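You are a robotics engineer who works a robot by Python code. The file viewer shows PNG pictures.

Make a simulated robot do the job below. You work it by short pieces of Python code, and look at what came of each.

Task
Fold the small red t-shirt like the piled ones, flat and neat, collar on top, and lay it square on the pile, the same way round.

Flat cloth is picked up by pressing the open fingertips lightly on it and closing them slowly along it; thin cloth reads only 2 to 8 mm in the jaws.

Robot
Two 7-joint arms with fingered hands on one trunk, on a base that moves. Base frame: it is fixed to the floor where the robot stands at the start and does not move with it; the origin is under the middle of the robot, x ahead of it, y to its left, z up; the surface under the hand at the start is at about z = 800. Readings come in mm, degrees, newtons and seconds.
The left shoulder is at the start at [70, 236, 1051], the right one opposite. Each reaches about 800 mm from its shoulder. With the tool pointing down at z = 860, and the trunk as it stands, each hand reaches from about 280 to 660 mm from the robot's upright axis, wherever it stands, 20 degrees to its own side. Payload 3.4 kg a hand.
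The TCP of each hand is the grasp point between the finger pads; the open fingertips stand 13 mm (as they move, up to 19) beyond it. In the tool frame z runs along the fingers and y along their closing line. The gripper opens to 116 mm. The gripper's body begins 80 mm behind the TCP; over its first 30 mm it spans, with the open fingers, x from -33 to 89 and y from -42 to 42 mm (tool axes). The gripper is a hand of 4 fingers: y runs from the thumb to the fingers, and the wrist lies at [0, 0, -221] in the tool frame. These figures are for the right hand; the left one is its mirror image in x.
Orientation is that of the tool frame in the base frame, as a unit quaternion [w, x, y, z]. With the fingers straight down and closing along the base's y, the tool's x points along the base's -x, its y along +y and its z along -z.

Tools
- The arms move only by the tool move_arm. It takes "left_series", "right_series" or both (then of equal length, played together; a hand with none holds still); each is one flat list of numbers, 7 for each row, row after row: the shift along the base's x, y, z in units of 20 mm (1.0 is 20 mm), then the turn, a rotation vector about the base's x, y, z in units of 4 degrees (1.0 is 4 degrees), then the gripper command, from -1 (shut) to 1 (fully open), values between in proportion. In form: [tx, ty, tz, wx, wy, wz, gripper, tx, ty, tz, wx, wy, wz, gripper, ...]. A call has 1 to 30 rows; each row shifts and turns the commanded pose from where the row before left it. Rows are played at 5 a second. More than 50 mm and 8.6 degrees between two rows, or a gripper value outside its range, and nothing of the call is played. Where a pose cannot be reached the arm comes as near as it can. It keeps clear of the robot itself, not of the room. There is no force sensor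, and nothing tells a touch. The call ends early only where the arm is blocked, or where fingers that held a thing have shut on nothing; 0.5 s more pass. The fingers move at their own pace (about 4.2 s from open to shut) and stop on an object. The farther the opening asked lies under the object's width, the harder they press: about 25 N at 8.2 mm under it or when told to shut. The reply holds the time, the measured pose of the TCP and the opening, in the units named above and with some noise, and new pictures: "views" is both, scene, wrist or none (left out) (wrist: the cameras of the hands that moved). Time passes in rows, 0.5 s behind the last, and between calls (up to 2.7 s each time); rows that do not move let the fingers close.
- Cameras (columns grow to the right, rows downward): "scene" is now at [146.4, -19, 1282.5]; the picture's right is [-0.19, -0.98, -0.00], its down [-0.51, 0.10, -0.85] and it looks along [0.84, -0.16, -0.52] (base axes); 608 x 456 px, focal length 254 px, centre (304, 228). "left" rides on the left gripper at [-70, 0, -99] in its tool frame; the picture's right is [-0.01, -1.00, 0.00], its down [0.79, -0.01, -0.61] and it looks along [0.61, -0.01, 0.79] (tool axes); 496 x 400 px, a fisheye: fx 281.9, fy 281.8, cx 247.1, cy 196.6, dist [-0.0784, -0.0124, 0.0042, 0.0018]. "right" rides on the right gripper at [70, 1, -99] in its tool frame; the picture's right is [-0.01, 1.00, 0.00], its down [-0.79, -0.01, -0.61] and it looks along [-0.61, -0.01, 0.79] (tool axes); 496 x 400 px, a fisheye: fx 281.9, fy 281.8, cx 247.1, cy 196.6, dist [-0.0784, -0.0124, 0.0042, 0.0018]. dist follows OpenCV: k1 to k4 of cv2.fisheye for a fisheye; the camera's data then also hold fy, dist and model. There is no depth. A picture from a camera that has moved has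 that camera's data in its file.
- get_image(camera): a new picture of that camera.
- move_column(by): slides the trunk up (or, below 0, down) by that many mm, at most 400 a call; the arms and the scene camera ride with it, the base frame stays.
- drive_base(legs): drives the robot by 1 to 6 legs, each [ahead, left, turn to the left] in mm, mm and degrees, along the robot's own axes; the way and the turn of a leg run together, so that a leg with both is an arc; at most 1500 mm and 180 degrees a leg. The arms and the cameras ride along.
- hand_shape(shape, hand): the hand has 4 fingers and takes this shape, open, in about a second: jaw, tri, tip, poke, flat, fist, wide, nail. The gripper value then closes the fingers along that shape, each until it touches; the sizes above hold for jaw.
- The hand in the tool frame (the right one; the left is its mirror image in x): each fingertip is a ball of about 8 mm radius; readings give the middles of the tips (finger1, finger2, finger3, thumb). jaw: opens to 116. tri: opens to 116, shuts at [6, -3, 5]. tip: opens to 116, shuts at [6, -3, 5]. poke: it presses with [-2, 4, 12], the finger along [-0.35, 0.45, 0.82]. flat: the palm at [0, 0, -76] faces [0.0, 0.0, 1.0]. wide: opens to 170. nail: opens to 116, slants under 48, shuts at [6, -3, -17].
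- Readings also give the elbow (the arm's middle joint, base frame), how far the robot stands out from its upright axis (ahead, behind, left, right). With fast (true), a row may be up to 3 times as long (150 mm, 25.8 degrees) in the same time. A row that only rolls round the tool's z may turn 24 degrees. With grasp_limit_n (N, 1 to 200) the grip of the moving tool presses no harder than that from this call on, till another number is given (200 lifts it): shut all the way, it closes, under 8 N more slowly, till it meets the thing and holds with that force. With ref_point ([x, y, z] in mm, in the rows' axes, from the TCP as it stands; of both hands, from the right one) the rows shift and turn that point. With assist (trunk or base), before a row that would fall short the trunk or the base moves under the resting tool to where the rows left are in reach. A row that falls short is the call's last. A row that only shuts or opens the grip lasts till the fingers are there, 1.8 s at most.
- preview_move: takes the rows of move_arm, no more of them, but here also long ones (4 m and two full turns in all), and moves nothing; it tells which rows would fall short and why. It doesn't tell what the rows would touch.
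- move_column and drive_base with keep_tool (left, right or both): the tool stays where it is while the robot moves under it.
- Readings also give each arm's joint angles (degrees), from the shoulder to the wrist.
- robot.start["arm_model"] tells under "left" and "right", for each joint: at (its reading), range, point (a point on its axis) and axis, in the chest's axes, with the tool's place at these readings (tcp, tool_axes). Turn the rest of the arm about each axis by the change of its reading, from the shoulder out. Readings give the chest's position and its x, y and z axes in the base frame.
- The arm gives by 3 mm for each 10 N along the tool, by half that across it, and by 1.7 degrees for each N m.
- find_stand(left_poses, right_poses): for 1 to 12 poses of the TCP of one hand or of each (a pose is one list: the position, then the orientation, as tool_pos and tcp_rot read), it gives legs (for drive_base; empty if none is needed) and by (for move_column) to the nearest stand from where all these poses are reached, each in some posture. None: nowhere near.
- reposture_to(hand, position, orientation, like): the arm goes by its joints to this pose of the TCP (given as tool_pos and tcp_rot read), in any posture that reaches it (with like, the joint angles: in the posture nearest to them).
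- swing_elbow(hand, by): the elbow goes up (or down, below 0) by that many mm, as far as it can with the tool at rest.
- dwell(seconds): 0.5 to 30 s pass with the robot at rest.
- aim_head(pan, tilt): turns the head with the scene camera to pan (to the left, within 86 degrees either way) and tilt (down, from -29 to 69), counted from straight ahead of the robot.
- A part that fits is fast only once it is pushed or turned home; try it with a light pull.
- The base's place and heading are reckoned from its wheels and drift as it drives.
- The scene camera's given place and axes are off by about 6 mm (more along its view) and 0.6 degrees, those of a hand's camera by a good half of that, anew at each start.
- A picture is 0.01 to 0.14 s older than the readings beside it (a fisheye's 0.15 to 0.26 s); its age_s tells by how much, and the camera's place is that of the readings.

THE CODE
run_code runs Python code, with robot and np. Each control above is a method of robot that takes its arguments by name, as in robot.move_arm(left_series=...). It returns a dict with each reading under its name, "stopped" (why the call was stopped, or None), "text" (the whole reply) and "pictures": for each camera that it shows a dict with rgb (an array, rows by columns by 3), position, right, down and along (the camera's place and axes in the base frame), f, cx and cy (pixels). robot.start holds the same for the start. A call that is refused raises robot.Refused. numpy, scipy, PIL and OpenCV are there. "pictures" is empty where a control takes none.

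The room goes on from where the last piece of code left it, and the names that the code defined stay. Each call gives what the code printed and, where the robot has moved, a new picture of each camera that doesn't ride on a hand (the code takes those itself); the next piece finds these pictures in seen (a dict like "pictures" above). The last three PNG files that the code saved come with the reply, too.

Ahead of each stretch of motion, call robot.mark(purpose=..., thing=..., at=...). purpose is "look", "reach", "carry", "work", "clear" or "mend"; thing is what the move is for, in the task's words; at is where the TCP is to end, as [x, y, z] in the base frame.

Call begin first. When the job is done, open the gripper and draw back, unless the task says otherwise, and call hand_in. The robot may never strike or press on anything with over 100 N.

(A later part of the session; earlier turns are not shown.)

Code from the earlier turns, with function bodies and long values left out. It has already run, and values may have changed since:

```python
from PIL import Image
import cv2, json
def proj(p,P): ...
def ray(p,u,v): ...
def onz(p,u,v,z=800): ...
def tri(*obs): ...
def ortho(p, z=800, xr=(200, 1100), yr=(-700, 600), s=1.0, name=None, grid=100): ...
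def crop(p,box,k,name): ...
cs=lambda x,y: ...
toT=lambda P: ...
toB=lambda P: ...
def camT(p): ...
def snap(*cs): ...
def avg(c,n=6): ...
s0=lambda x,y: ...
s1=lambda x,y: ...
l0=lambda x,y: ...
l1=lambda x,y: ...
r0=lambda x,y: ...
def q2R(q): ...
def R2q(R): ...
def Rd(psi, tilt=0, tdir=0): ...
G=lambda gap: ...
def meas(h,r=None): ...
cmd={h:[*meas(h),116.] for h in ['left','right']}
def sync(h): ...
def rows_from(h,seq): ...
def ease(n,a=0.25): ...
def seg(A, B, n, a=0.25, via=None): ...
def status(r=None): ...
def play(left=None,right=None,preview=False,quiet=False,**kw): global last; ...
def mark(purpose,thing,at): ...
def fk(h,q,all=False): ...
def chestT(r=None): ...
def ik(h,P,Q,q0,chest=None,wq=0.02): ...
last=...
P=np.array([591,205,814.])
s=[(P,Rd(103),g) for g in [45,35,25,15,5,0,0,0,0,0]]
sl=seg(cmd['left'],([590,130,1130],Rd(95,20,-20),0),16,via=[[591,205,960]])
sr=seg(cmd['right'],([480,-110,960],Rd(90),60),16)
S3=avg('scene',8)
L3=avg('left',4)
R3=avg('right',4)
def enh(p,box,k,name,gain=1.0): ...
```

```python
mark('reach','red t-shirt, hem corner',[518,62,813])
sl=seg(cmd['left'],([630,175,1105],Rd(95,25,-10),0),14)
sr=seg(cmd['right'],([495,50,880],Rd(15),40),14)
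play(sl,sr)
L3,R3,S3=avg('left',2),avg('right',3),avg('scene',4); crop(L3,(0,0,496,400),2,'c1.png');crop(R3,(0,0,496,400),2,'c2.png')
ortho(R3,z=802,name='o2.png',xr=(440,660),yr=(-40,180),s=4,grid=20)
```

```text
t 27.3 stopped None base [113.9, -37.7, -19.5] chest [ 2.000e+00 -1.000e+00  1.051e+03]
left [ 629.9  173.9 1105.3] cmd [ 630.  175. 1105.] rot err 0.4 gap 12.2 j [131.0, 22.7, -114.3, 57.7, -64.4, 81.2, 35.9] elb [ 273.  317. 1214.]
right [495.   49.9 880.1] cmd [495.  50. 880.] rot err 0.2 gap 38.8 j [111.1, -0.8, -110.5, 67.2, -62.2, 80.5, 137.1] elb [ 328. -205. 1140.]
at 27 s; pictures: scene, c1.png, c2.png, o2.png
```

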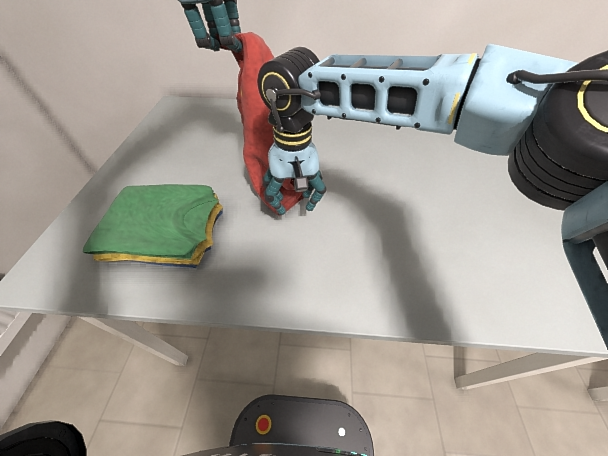

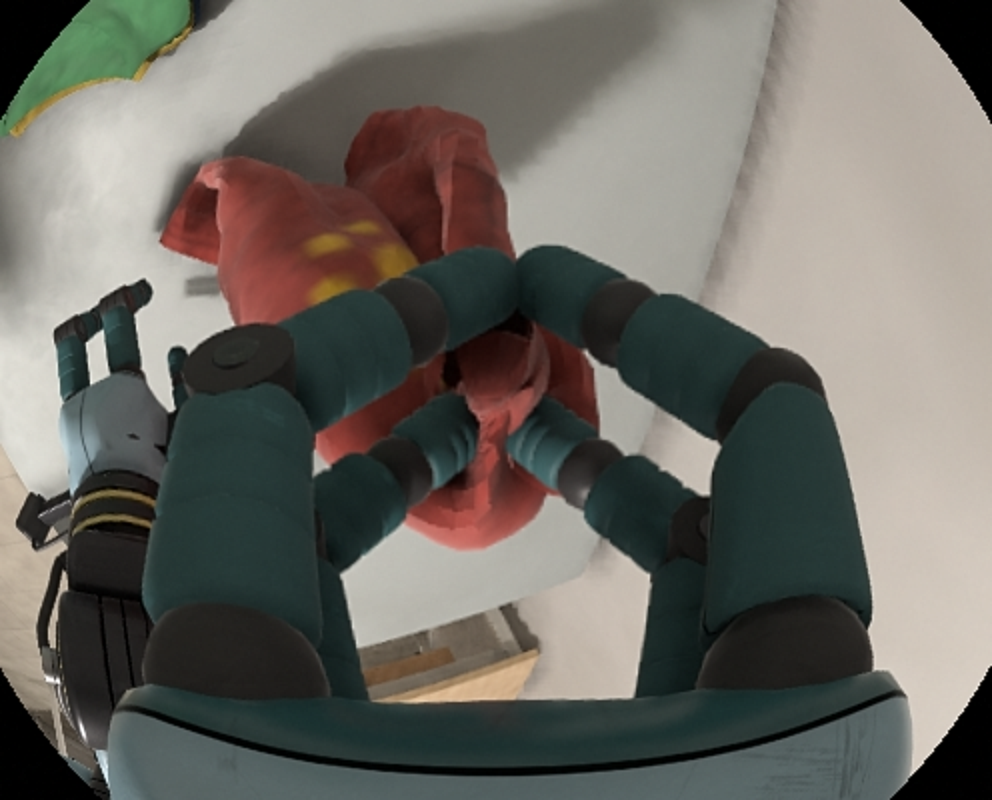

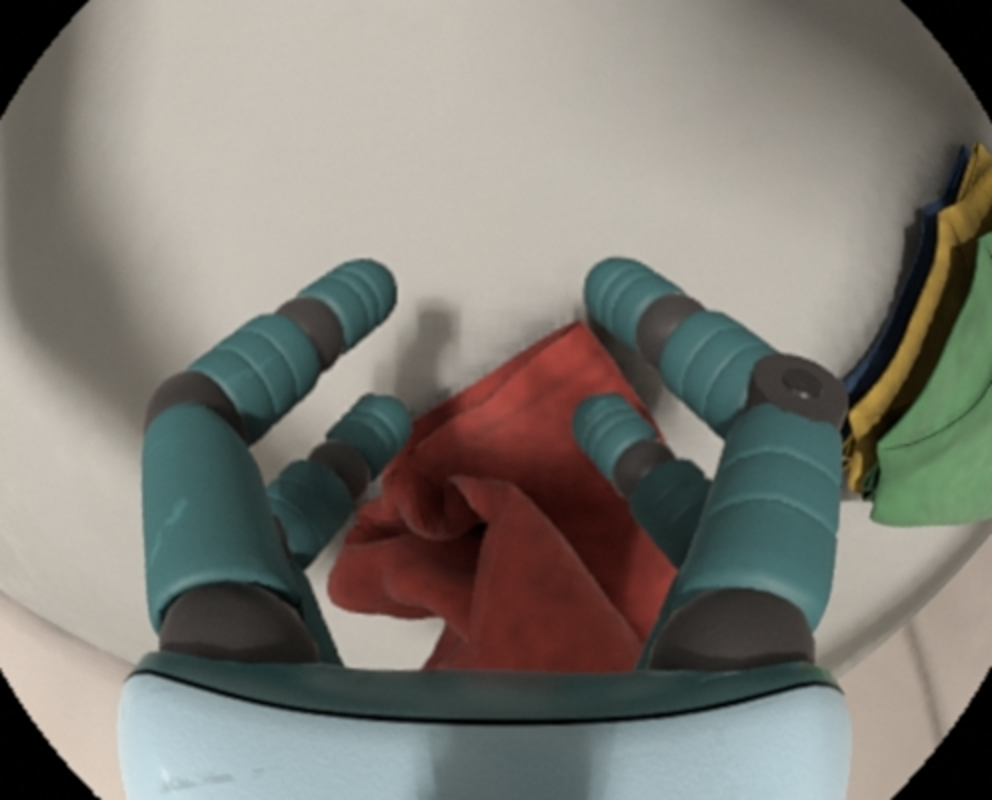

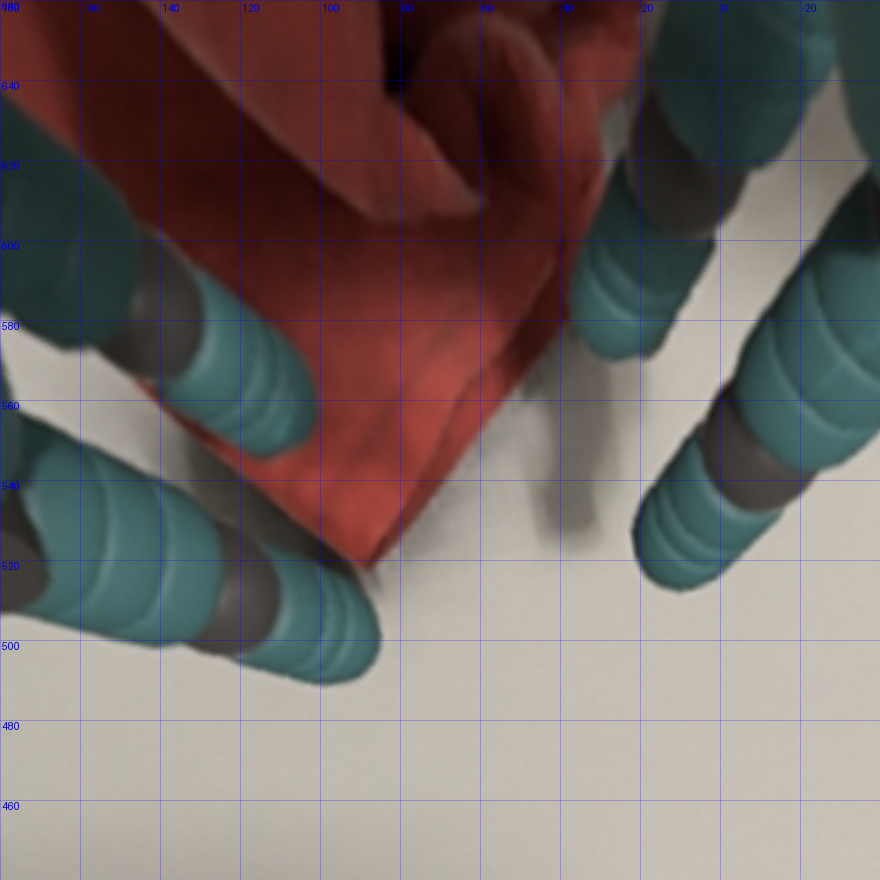

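```python
mark('reach','red t-shirt, hem corner',[536,90,813])
s=seg(cmd['right'],([536,90,813],Rd(8),40),8,via=[[536,90,865]])
play(right=s)
print(last['right_fingertips'])
P=np.array([536,90,813.])
play(right=[(P,Rd(8),g) for g in [34,28,22,16,10,4,0,0,0,0]])
print(last['right_fingertips'])
R3=snap('right');crop(R3,(0,0,496,400),2,'c2.png')
```

```text
t 29.3 stopped None base [113.9, -37.7, -19.5] chest [ 1.000e+00 -1.000e+00  1.051e+03]
left [ 628.8  173.9 1106. ] cmd [ 630.  175. 1105.] rot err 0.6 gap 12.2 j [130.9, 22.6, -114.3, 57.6, -64.4, 81.1, 35.9] elb [ 273.  317. 1214.]
right [535.8  90.6 815.9] cmd [536.  90. 813.] rot err 0.3 gap 38.9 j [97.8, -18.0, -114.3, 35.8, -64.0, 80.8, 132.4] elb [ 321. -127. 1074.]
[[18.8, 27.6, 5.1], [-19.4, 27.4, 4.5], [-18.7, -28.2, 5.1], [19.5, -28.3, 5.4]]
t 33.5 stopped None base [113.9, -37.7, -19.5] chest [ 2.000e+00 -1.000e+00  1.051e+03]
left [ 629.6  174.  1105.4] cmd [ 630.  175. 1105.] rot err 0.5 gap 12.2 j [130.9, 22.6, -114.3, 57.6, -64.4, 81.2, 35.9] elb [ 273.  317. 1214.]
right [536.3  90.8 815.3] cmd [536.  90. 813.] rot err 0.3 gap 0.0 j [97.8, -18.0, -114.3, 35.9, -64.0, 80.7, 132.4] elb [ 321. -127. 1073.]
[[18.5, 5.5, 6.0], [-19.1, 8.3, 3.4], [-18.1, -9.0, 4.0], [19.1, -4.3, 4.2]]
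at 34 s; pictures: scene, c2.png
```

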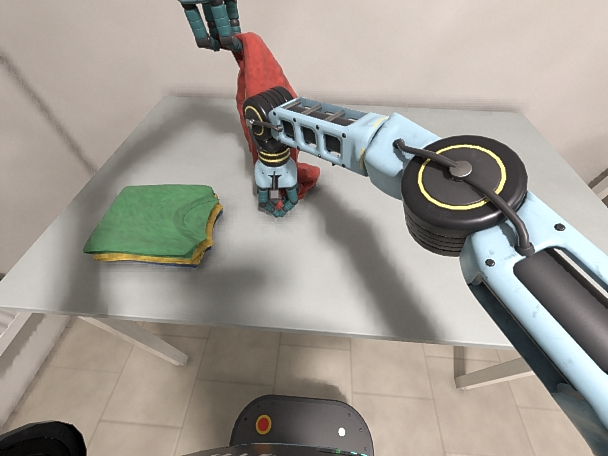

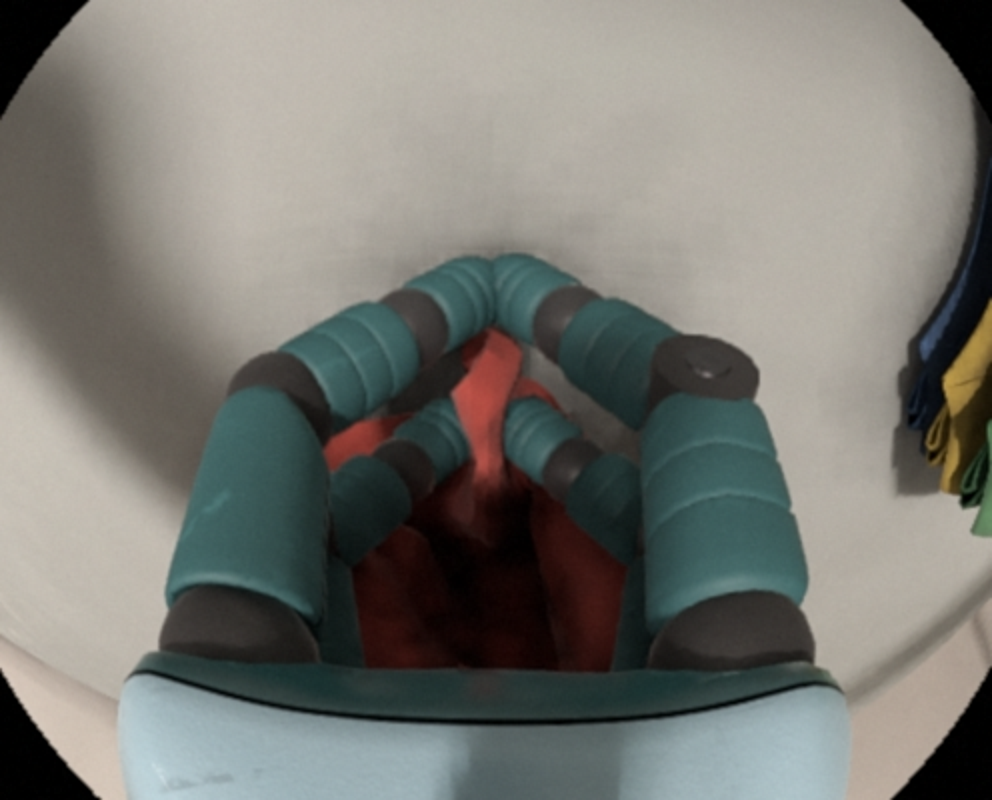

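```python
mark('work','red t-shirt, spread it between the hands',[540,-200,1120])
sl=seg(cmd['left'],([560,175,1130],Rd(90,25,0),0),20)
sr=seg(cmd['right'],([540,-200,1120],Rd(90,25,0),0),20,via=[[520,20,900],[520,-130,1030]])
for a,b in zip(sl[::3],sr[::3]): print(np.linalg.norm(a[0]-b[0]).round(),end=' ')
play(sl,sr)
print(last['left_fingertips'],last['right_fingertips'])
L3,R3,S3=avg('left',2),avg('right',2),avg('scene',6); crop(L3,(0,0,496,400),2,'c1.png');crop(R3,(0,0,496,400),2,'c2.png');enh(S3,(190,0,490,230),4,'c3.png',0.6)
```

```text
317.0 299.0 280.0 285.0 311.0 350.0 374.0 t 39.0 stopped None base [113.9, -37.7, -19.5] chest [   2.   -2. 1051.]
left [ 559.3  174.3 1130.3] cmd [ 560.  175. 1130.] rot err 0.5 gap 12.1 j [142.1, 29.9, -115.9, 76.7, -64.6, 84.7, 40.5] elb [ 229.  349. 1241.]
right [ 539.6 -200.1 1119.4] cmd [ 540. -200. 1120.] rot err 0.1 gap 0.0 j [136.1, 40.3, -104.1, 86.1, -74.3, 90.9, 44.3] elb [ 234. -392. 1210.]
[[-18.8, 5.0, 1.2], [18.6, 11.3, 2.2], [18.8, -6.7, 1.6], [-19.4, -7.8, 2.0]] [[18.5, 5.5, 6.0], [-18.4, 6.8, 3.1], [-18.1, -9.0, 4.0], [19.1, -4.3, 4.2]]
at 39 s; pictures: scene, c1.png, c2.png, c3.png
```

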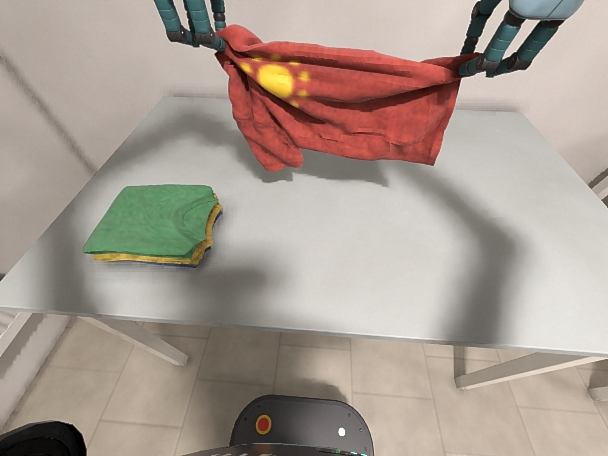

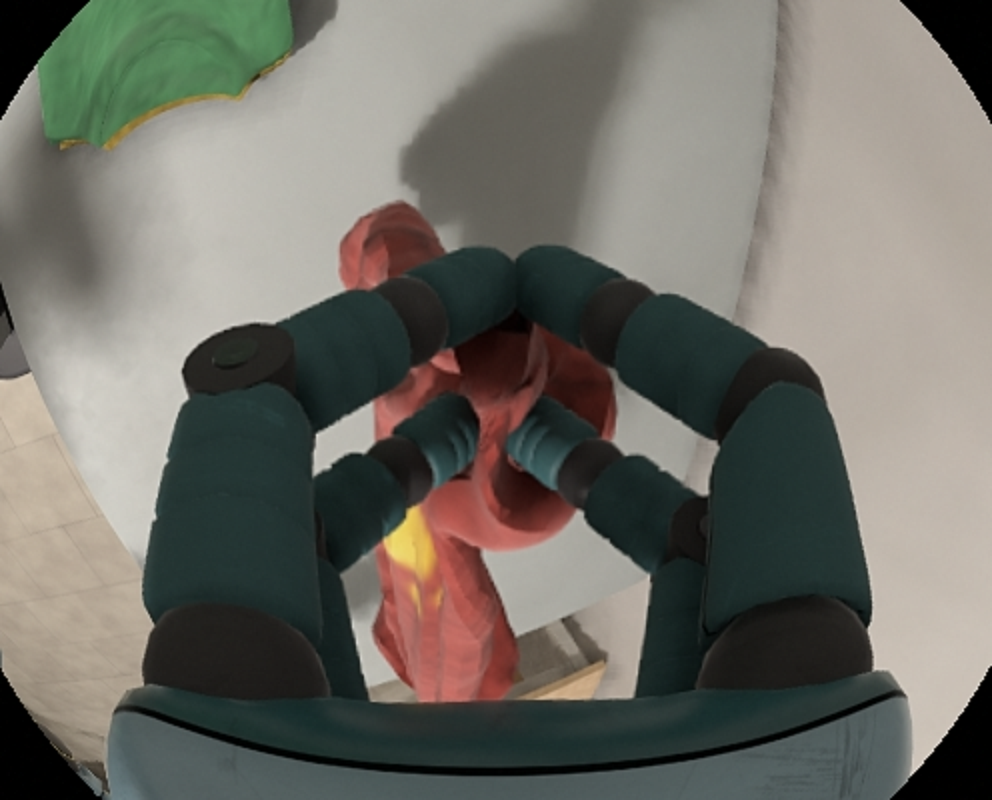

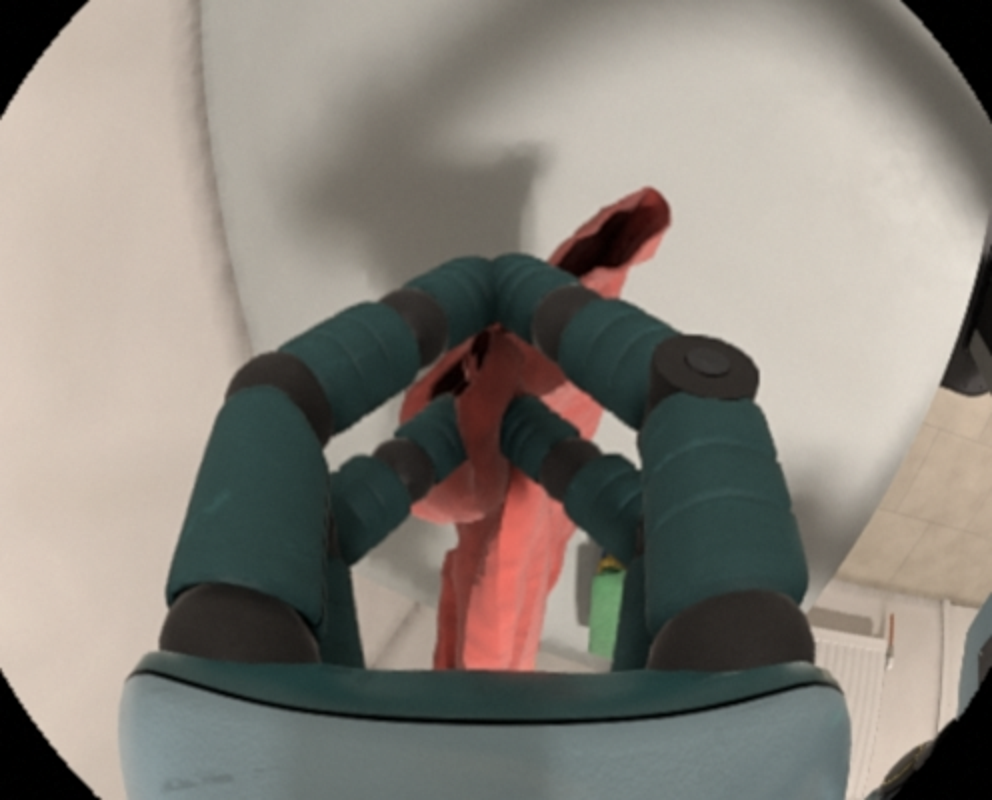

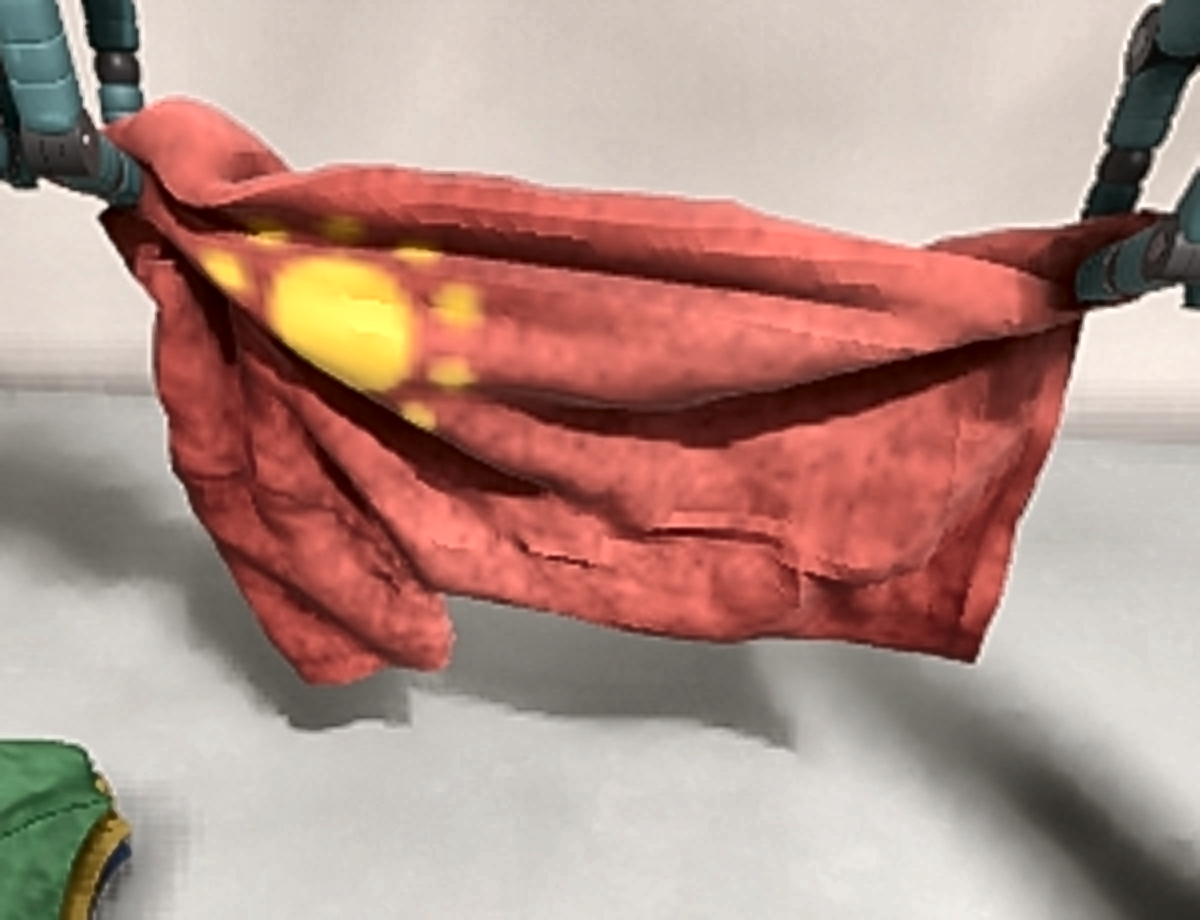

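```python
c=lambda x,y:(S3,190+x/4-.5,y/4-.5)
print('H2',tri(c(976,660),(R3,326,94)))
print('cuff top',tri(c(310,683),(L3,200,101)))
print('cuff low',tri(c(440,668),(L3,172,135)))
def onu(o,u):
    p,a,b=o; d=ray(p,a,b); return (p['position']+d*(u-p['position'][0])/d[0]).round()
for n,xy in [('H2',(976,660)),('armpit',(440,592)),('shoulder',(178,470)),('cuff',(310,683)),('cuff2',(440,668)),('neck',(140,255)),('print',(342,320)),('Lpinch',(140,190)),('Rpinch',(1090,290))]:
    print(n,onu(c(*xy),520),onu(c(*xy),545))
```

```text
H2 (array([ 533.1, -203.5,  953.8]), array([4.3, 4.3]))
cuff top (array([615.3, 128.3, 852.3]), array([3.5, 3.5]))
cuff low (array([580.5,  67.9, 875.6]), array([23.4, 23.4]))
H2 [ 520. -201.  960.] [ 545. -214.  942.]
armpit [520.  42. 983.] [545.  44. 966.]
shoulder [ 520.  148. 1036.] [ 545.  158. 1022.]
cuff [520. 106. 929.] [545. 113. 908.]
cuff2 [520.  42. 941.] [545.  45. 922.]
neck [ 520.  145. 1114.] [ 545.  154. 1105.]
print [ 520.   75. 1095.] [ 545.   80. 1085.]
Lpinch [ 520.  140. 1133.] [ 545.  148. 1126.]
Rpinch [ 520. -179. 1112.] [ 545. -191. 1103.]
at 39 s; pictures: none, as the robot has not moved
```

```python
mark('work','red t-shirt, lay it face down',[400,-60,832])
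aL=([700,135,1085],Rd(90,35,0),0); aR=([675,-243,1050],Rd(90,35,0),0)
bL=([420,125,835],Rd(85,15,0),0); bR=([372,-252,828],Rd(85,15,0),0)
sl=seg(cmd['left'],aL,8,a=0.4); sr=seg(cmd['right'],aR,8,a=0.4)
sl+=seg(aL,bL,20,a=0.2,via=[[680,133,930],[570,130,850]]); sr+=seg(aR,bR,20,a=0.2,via=[[650,-245,900],[530,-248,835]])
print([np.linalg.norm(a[0]-b[0]).round() for a,b in zip(sl[::3],sr[::3])])
t=robot.preview_move(left_series=rows_from('left',sl),right_series=rows_from('right',sr))['text'];print(t)
if 'short' not in t or 'no row' in t.lower():
    play(sl,sr)
    S4=avg('scene',6); ortho(S4,z=803,name='o1.png',xr=(250,800),yr=(-400,250),s=1.7,grid=50)
    L4,R4=snap('left','right');crop(L4,(0,0,496,400),2,'c1.png');crop(R4,(0,0,496,400),2,'c2.png')
```

```text
[np.float64(376.0), np.float64(378.0), np.float64(380.0), np.float64(380.0), np.float64(381.0), np.float64(381.0), np.float64(381.0), np.float64(381.0), np.float64(380.0), np.float64(380.0)]
every row is in reach
left fingertips at the last pose, as now bent (base frame): [[554.0, -44.0, 834.0], [534.0, -76.0, 830.0], [549.0, -83.0, 835.0], [566.0, -49.0, 836.0]]
right fingertips at the last pose, as now bent (base frame): [[368.0, -416.0, 820.0], [381.0, -381.0, 823.0], [395.0, -387.0, 827.0], [375.0, -420.0, 824.0]]
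t 45.4 stopped None base [113.9, -37.7, -19.5] chest [ 1.000e+00 -3.000e+00  1.051e+03]
left [418.8 123.8 835.6] cmd [420. 125. 835.] rot err 0.7 gap 11.7 j [125.5, 37.9, -125.8, 126.4, -90.3, 62.7, 78.6] elb [ 263.  386. 1171.]
right [ 371.6 -252.4  827.2] cmd [ 372. -252.  828.] rot err 0.2 gap 0.0 j [119.1, 80.4, -121.9, 142.5, -103.4, 77.2, 68.3] elb [ 141. -503. 1072.]
at 45 s; pictures: scene, o1.png, c1.png, c2.png
```

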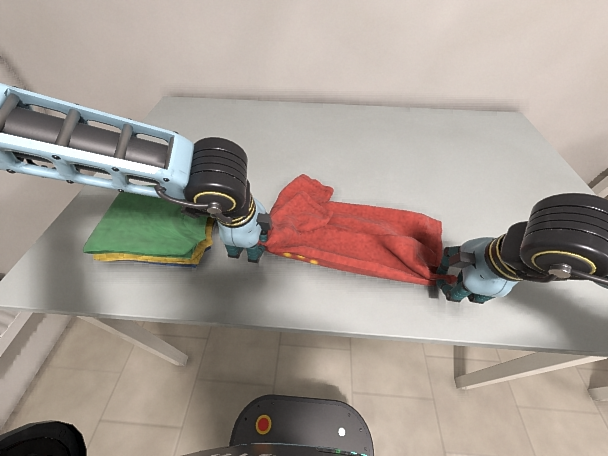

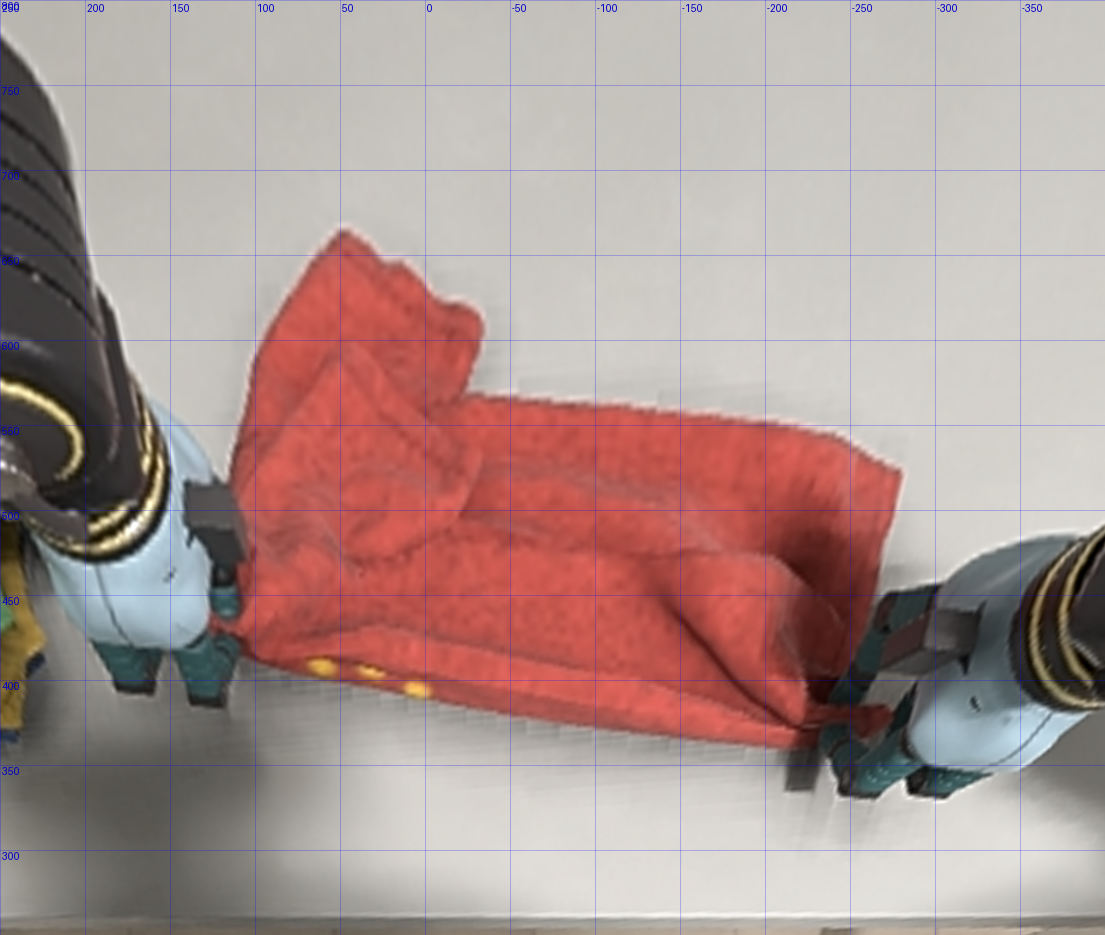

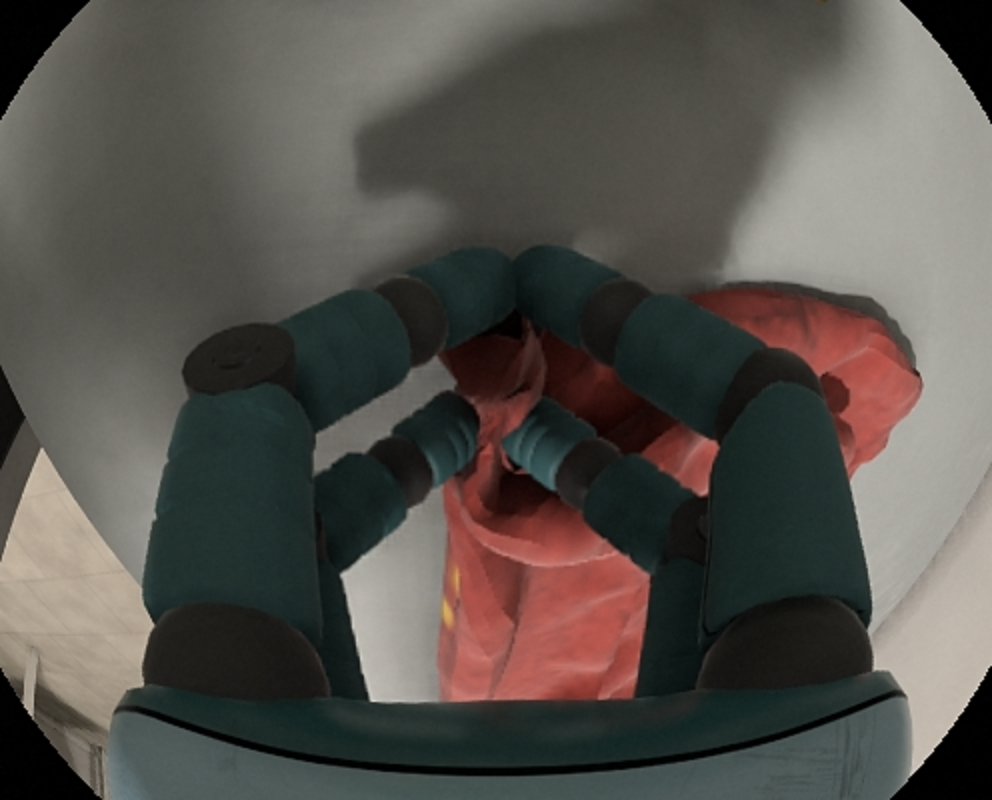

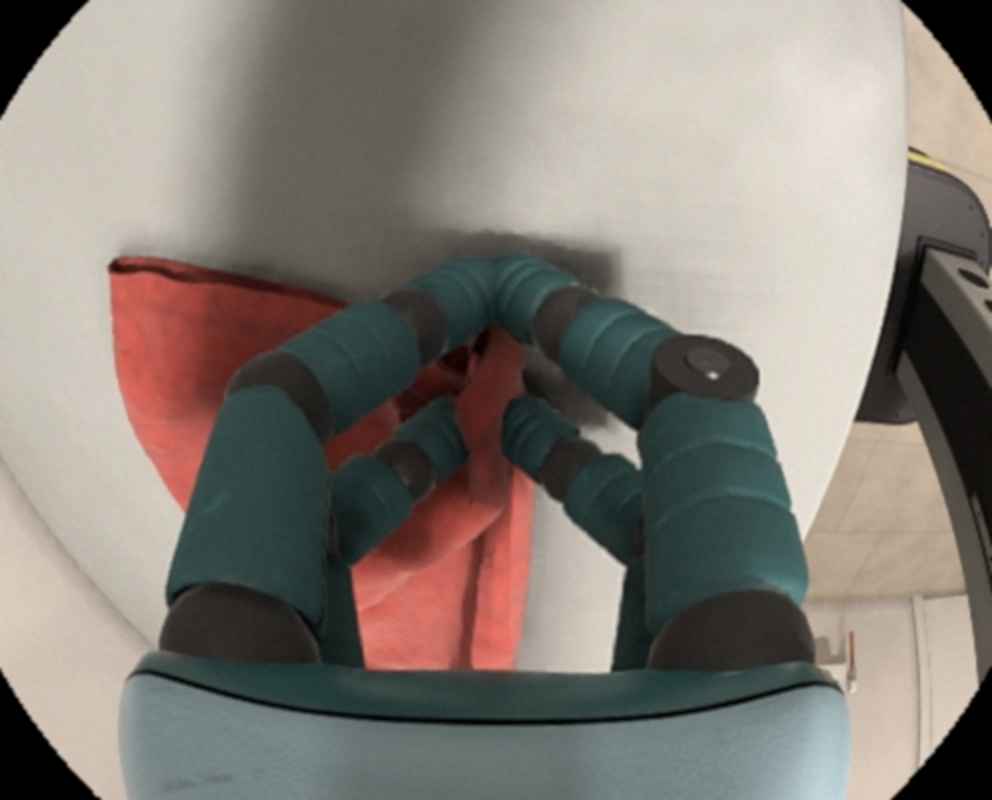

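```python
S4=avg('scene',12);R4=avg('right',5);L4=avg('left',5)
enh(S4,(255,165,465,300),6,'c3.png',0.8); enh(R4,(40,110,300,340),4,'c2.png',0.8); enh(L4,(200,120,470,360),4,'c1.png',0.8)
```

```text
at 45 s; pictures: c3.png, c2.png, c1.png
```

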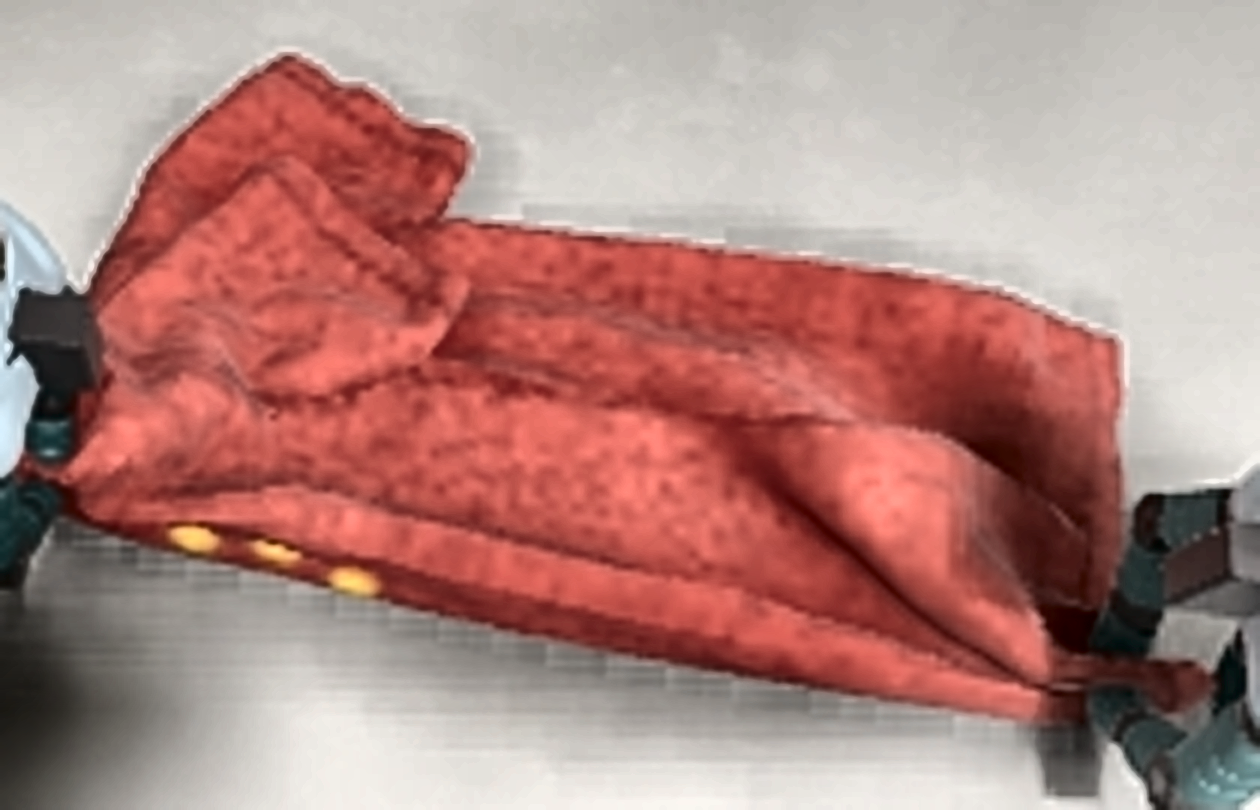

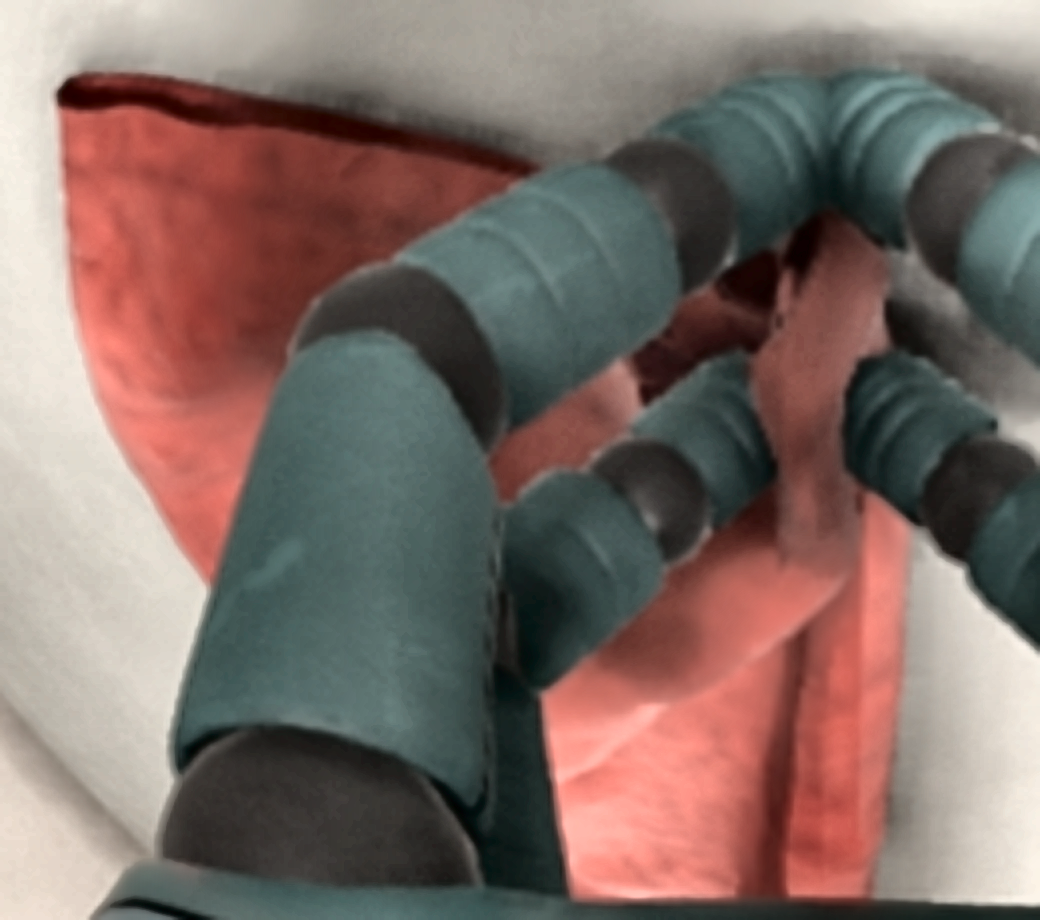

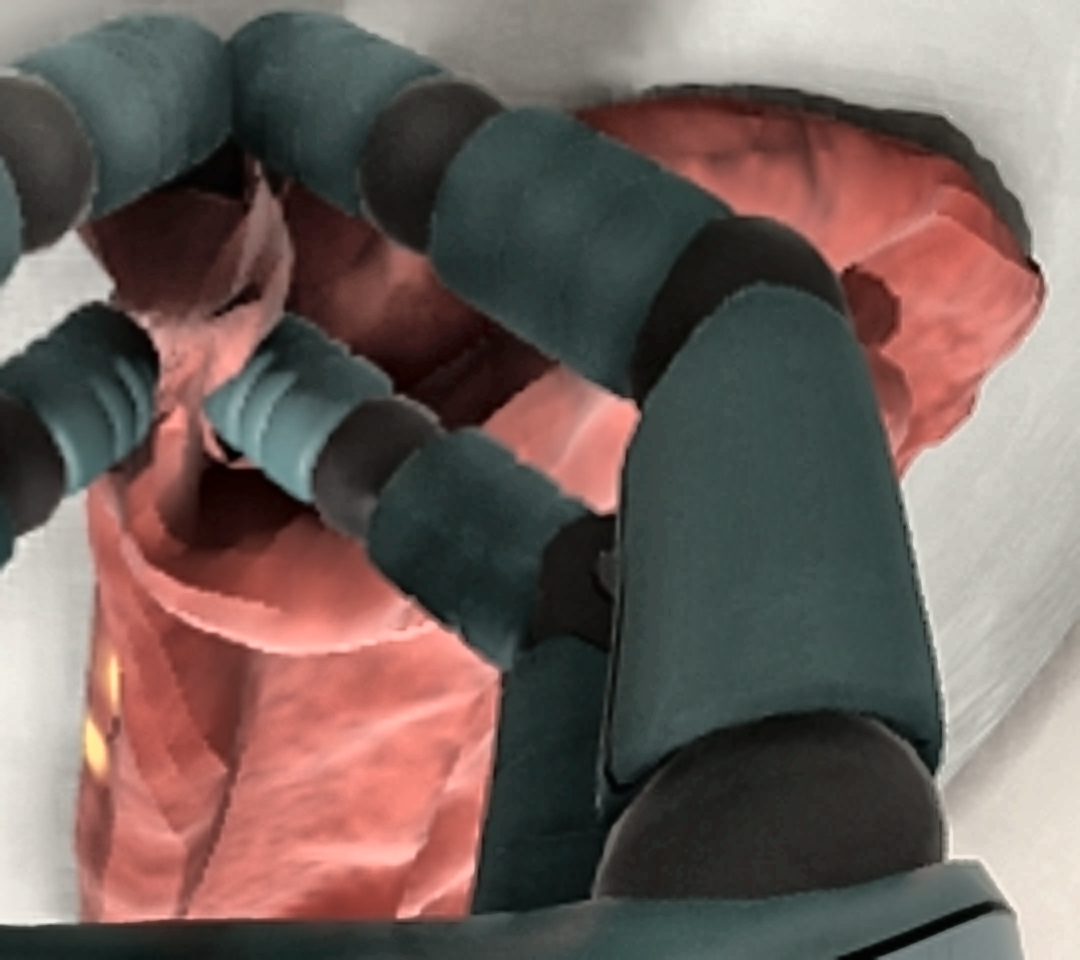

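```python
mark('clear','red t-shirt',[470,190,960])
l0_,r0_=cmd['left'],cmd['right']
sl=[(l0_[0],l0_[1],g) for g in [20,34,40,40,40,40]]; sr=[(r0_[0]+[0,0,2],r0_[1],g) for g in [20,34,40,40,40,40]]
sl+=seg(sl[-1],([520,190,950],Rd(90),40),10,via=[[415,135,910]])
sr+=seg(sr[-1],([410,-230,950],Rd(90),40),10,via=[[368,-262,900]])
play(sl,sr)
S5=avg('scene',10);L5=avg('left',4);R5=avg('right',3)
ortho(S5,z=805,name='o1.png',xr=(300,720),yr=(-330,200),s=2.2,grid=50)
crop(L5,(0,0,496,400),2,'c1.png');crop(R5,(0,0,496,400),2,'c2.png')
```

```text
t 49.9 stopped None base [113.9, -37.7, -19.5] chest [   2.   -3. 1052.]
left [518.8 189.3 950.7] cmd [520. 190. 950.] rot err 0.4 gap 38.9 j [124.2, 34.9, -117.4, 84.4, -62.5, 87.1, 41.8] elb [ 271.  372. 1175.]
right [ 409.5 -230.1  950.1] cmd [ 410. -230.  950.] rot err 0.2 gap 39.3 j [125.3, 59.7, -107.6, 115.6, -68.9, 94.5, 54.3] elb [ 209. -460. 1138.]
at 50 s; pictures: scene, o1.png, c1.png, c2.png
```

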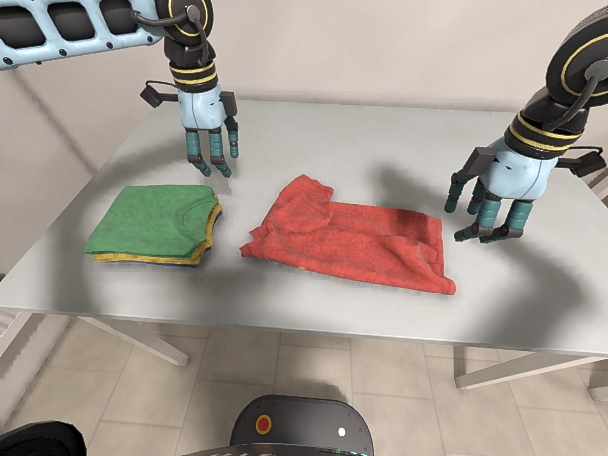

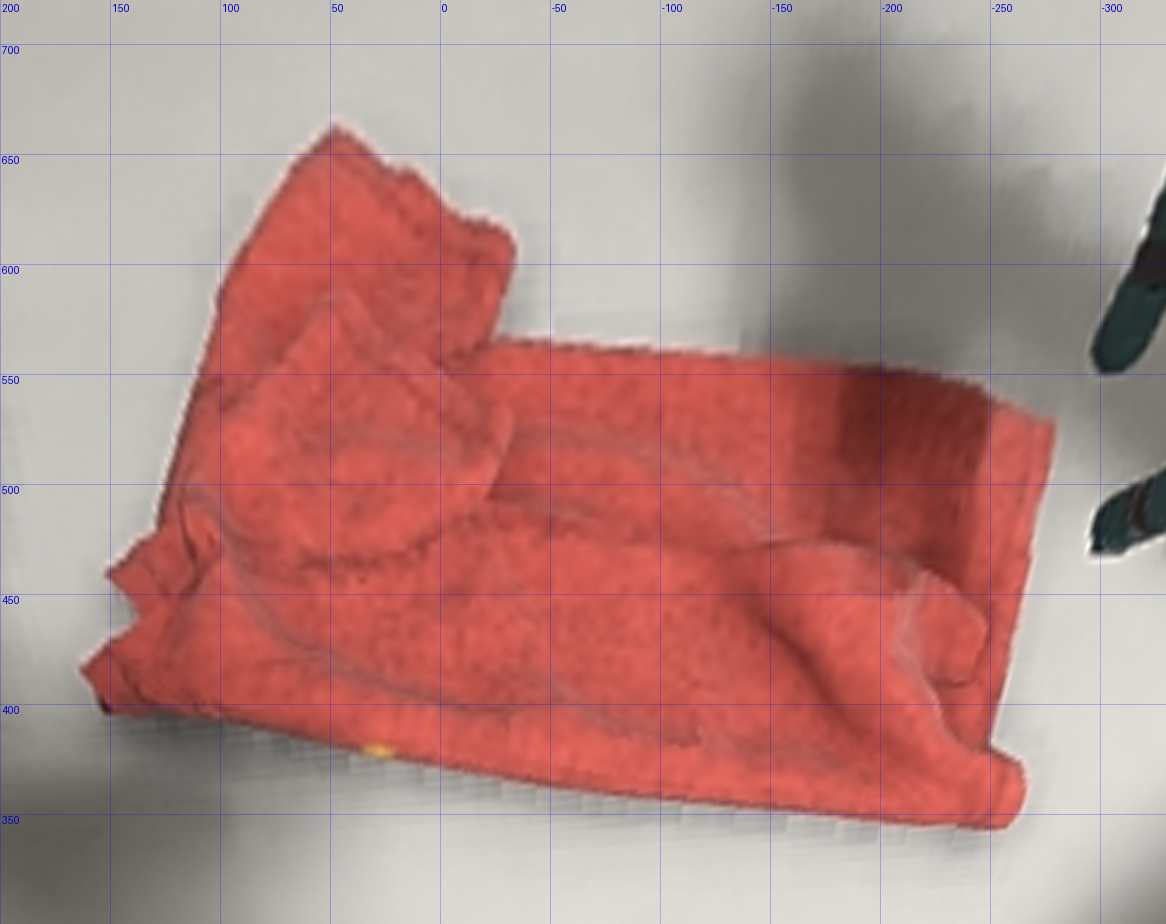

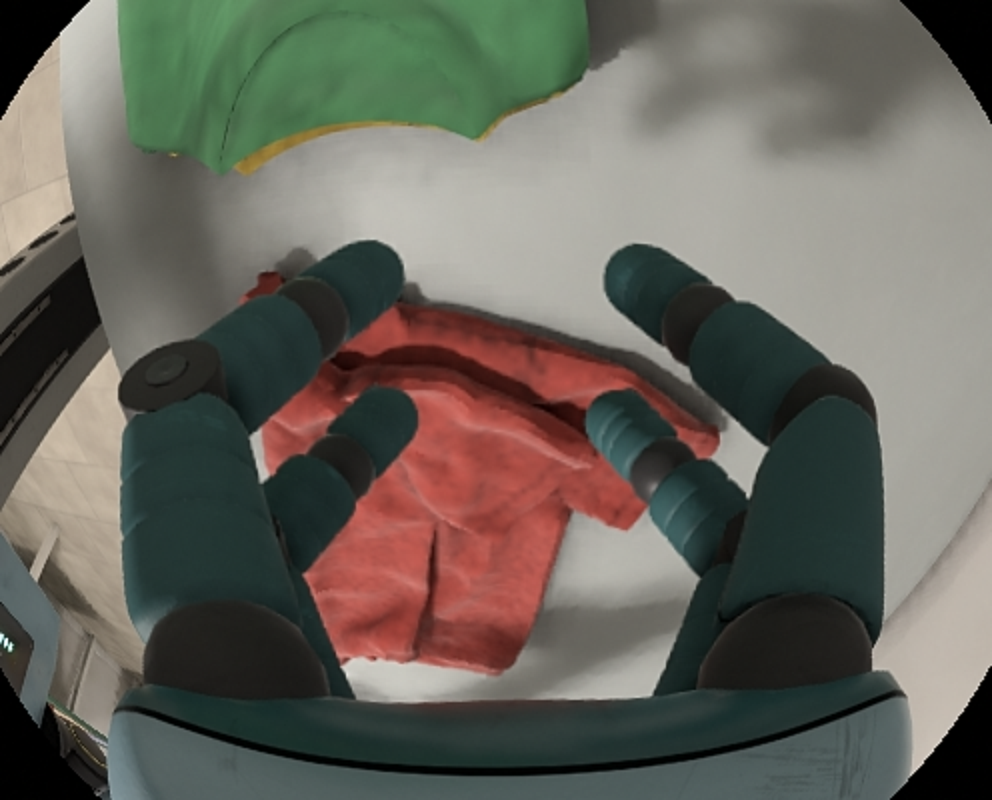

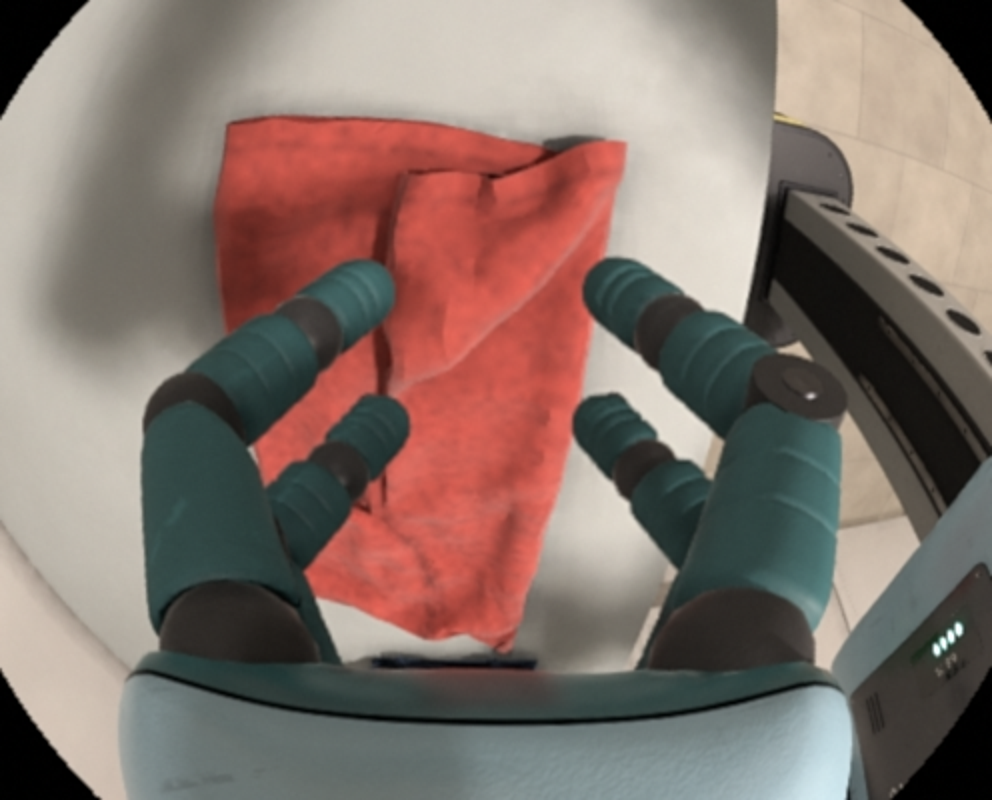

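```python
enh(L5,(110,125,375,345),4.5,'c1.png',0.6)
enh(S5,(232,165,352,275),9,'c2.png',0.6)
ortho(L5,z=810,name='o1.png',xr=(380,690),yr=(-60,200),s=3.5,grid=20)
```

```text
at 50 s; pictures: c1.png, c2.png, o1.png
```

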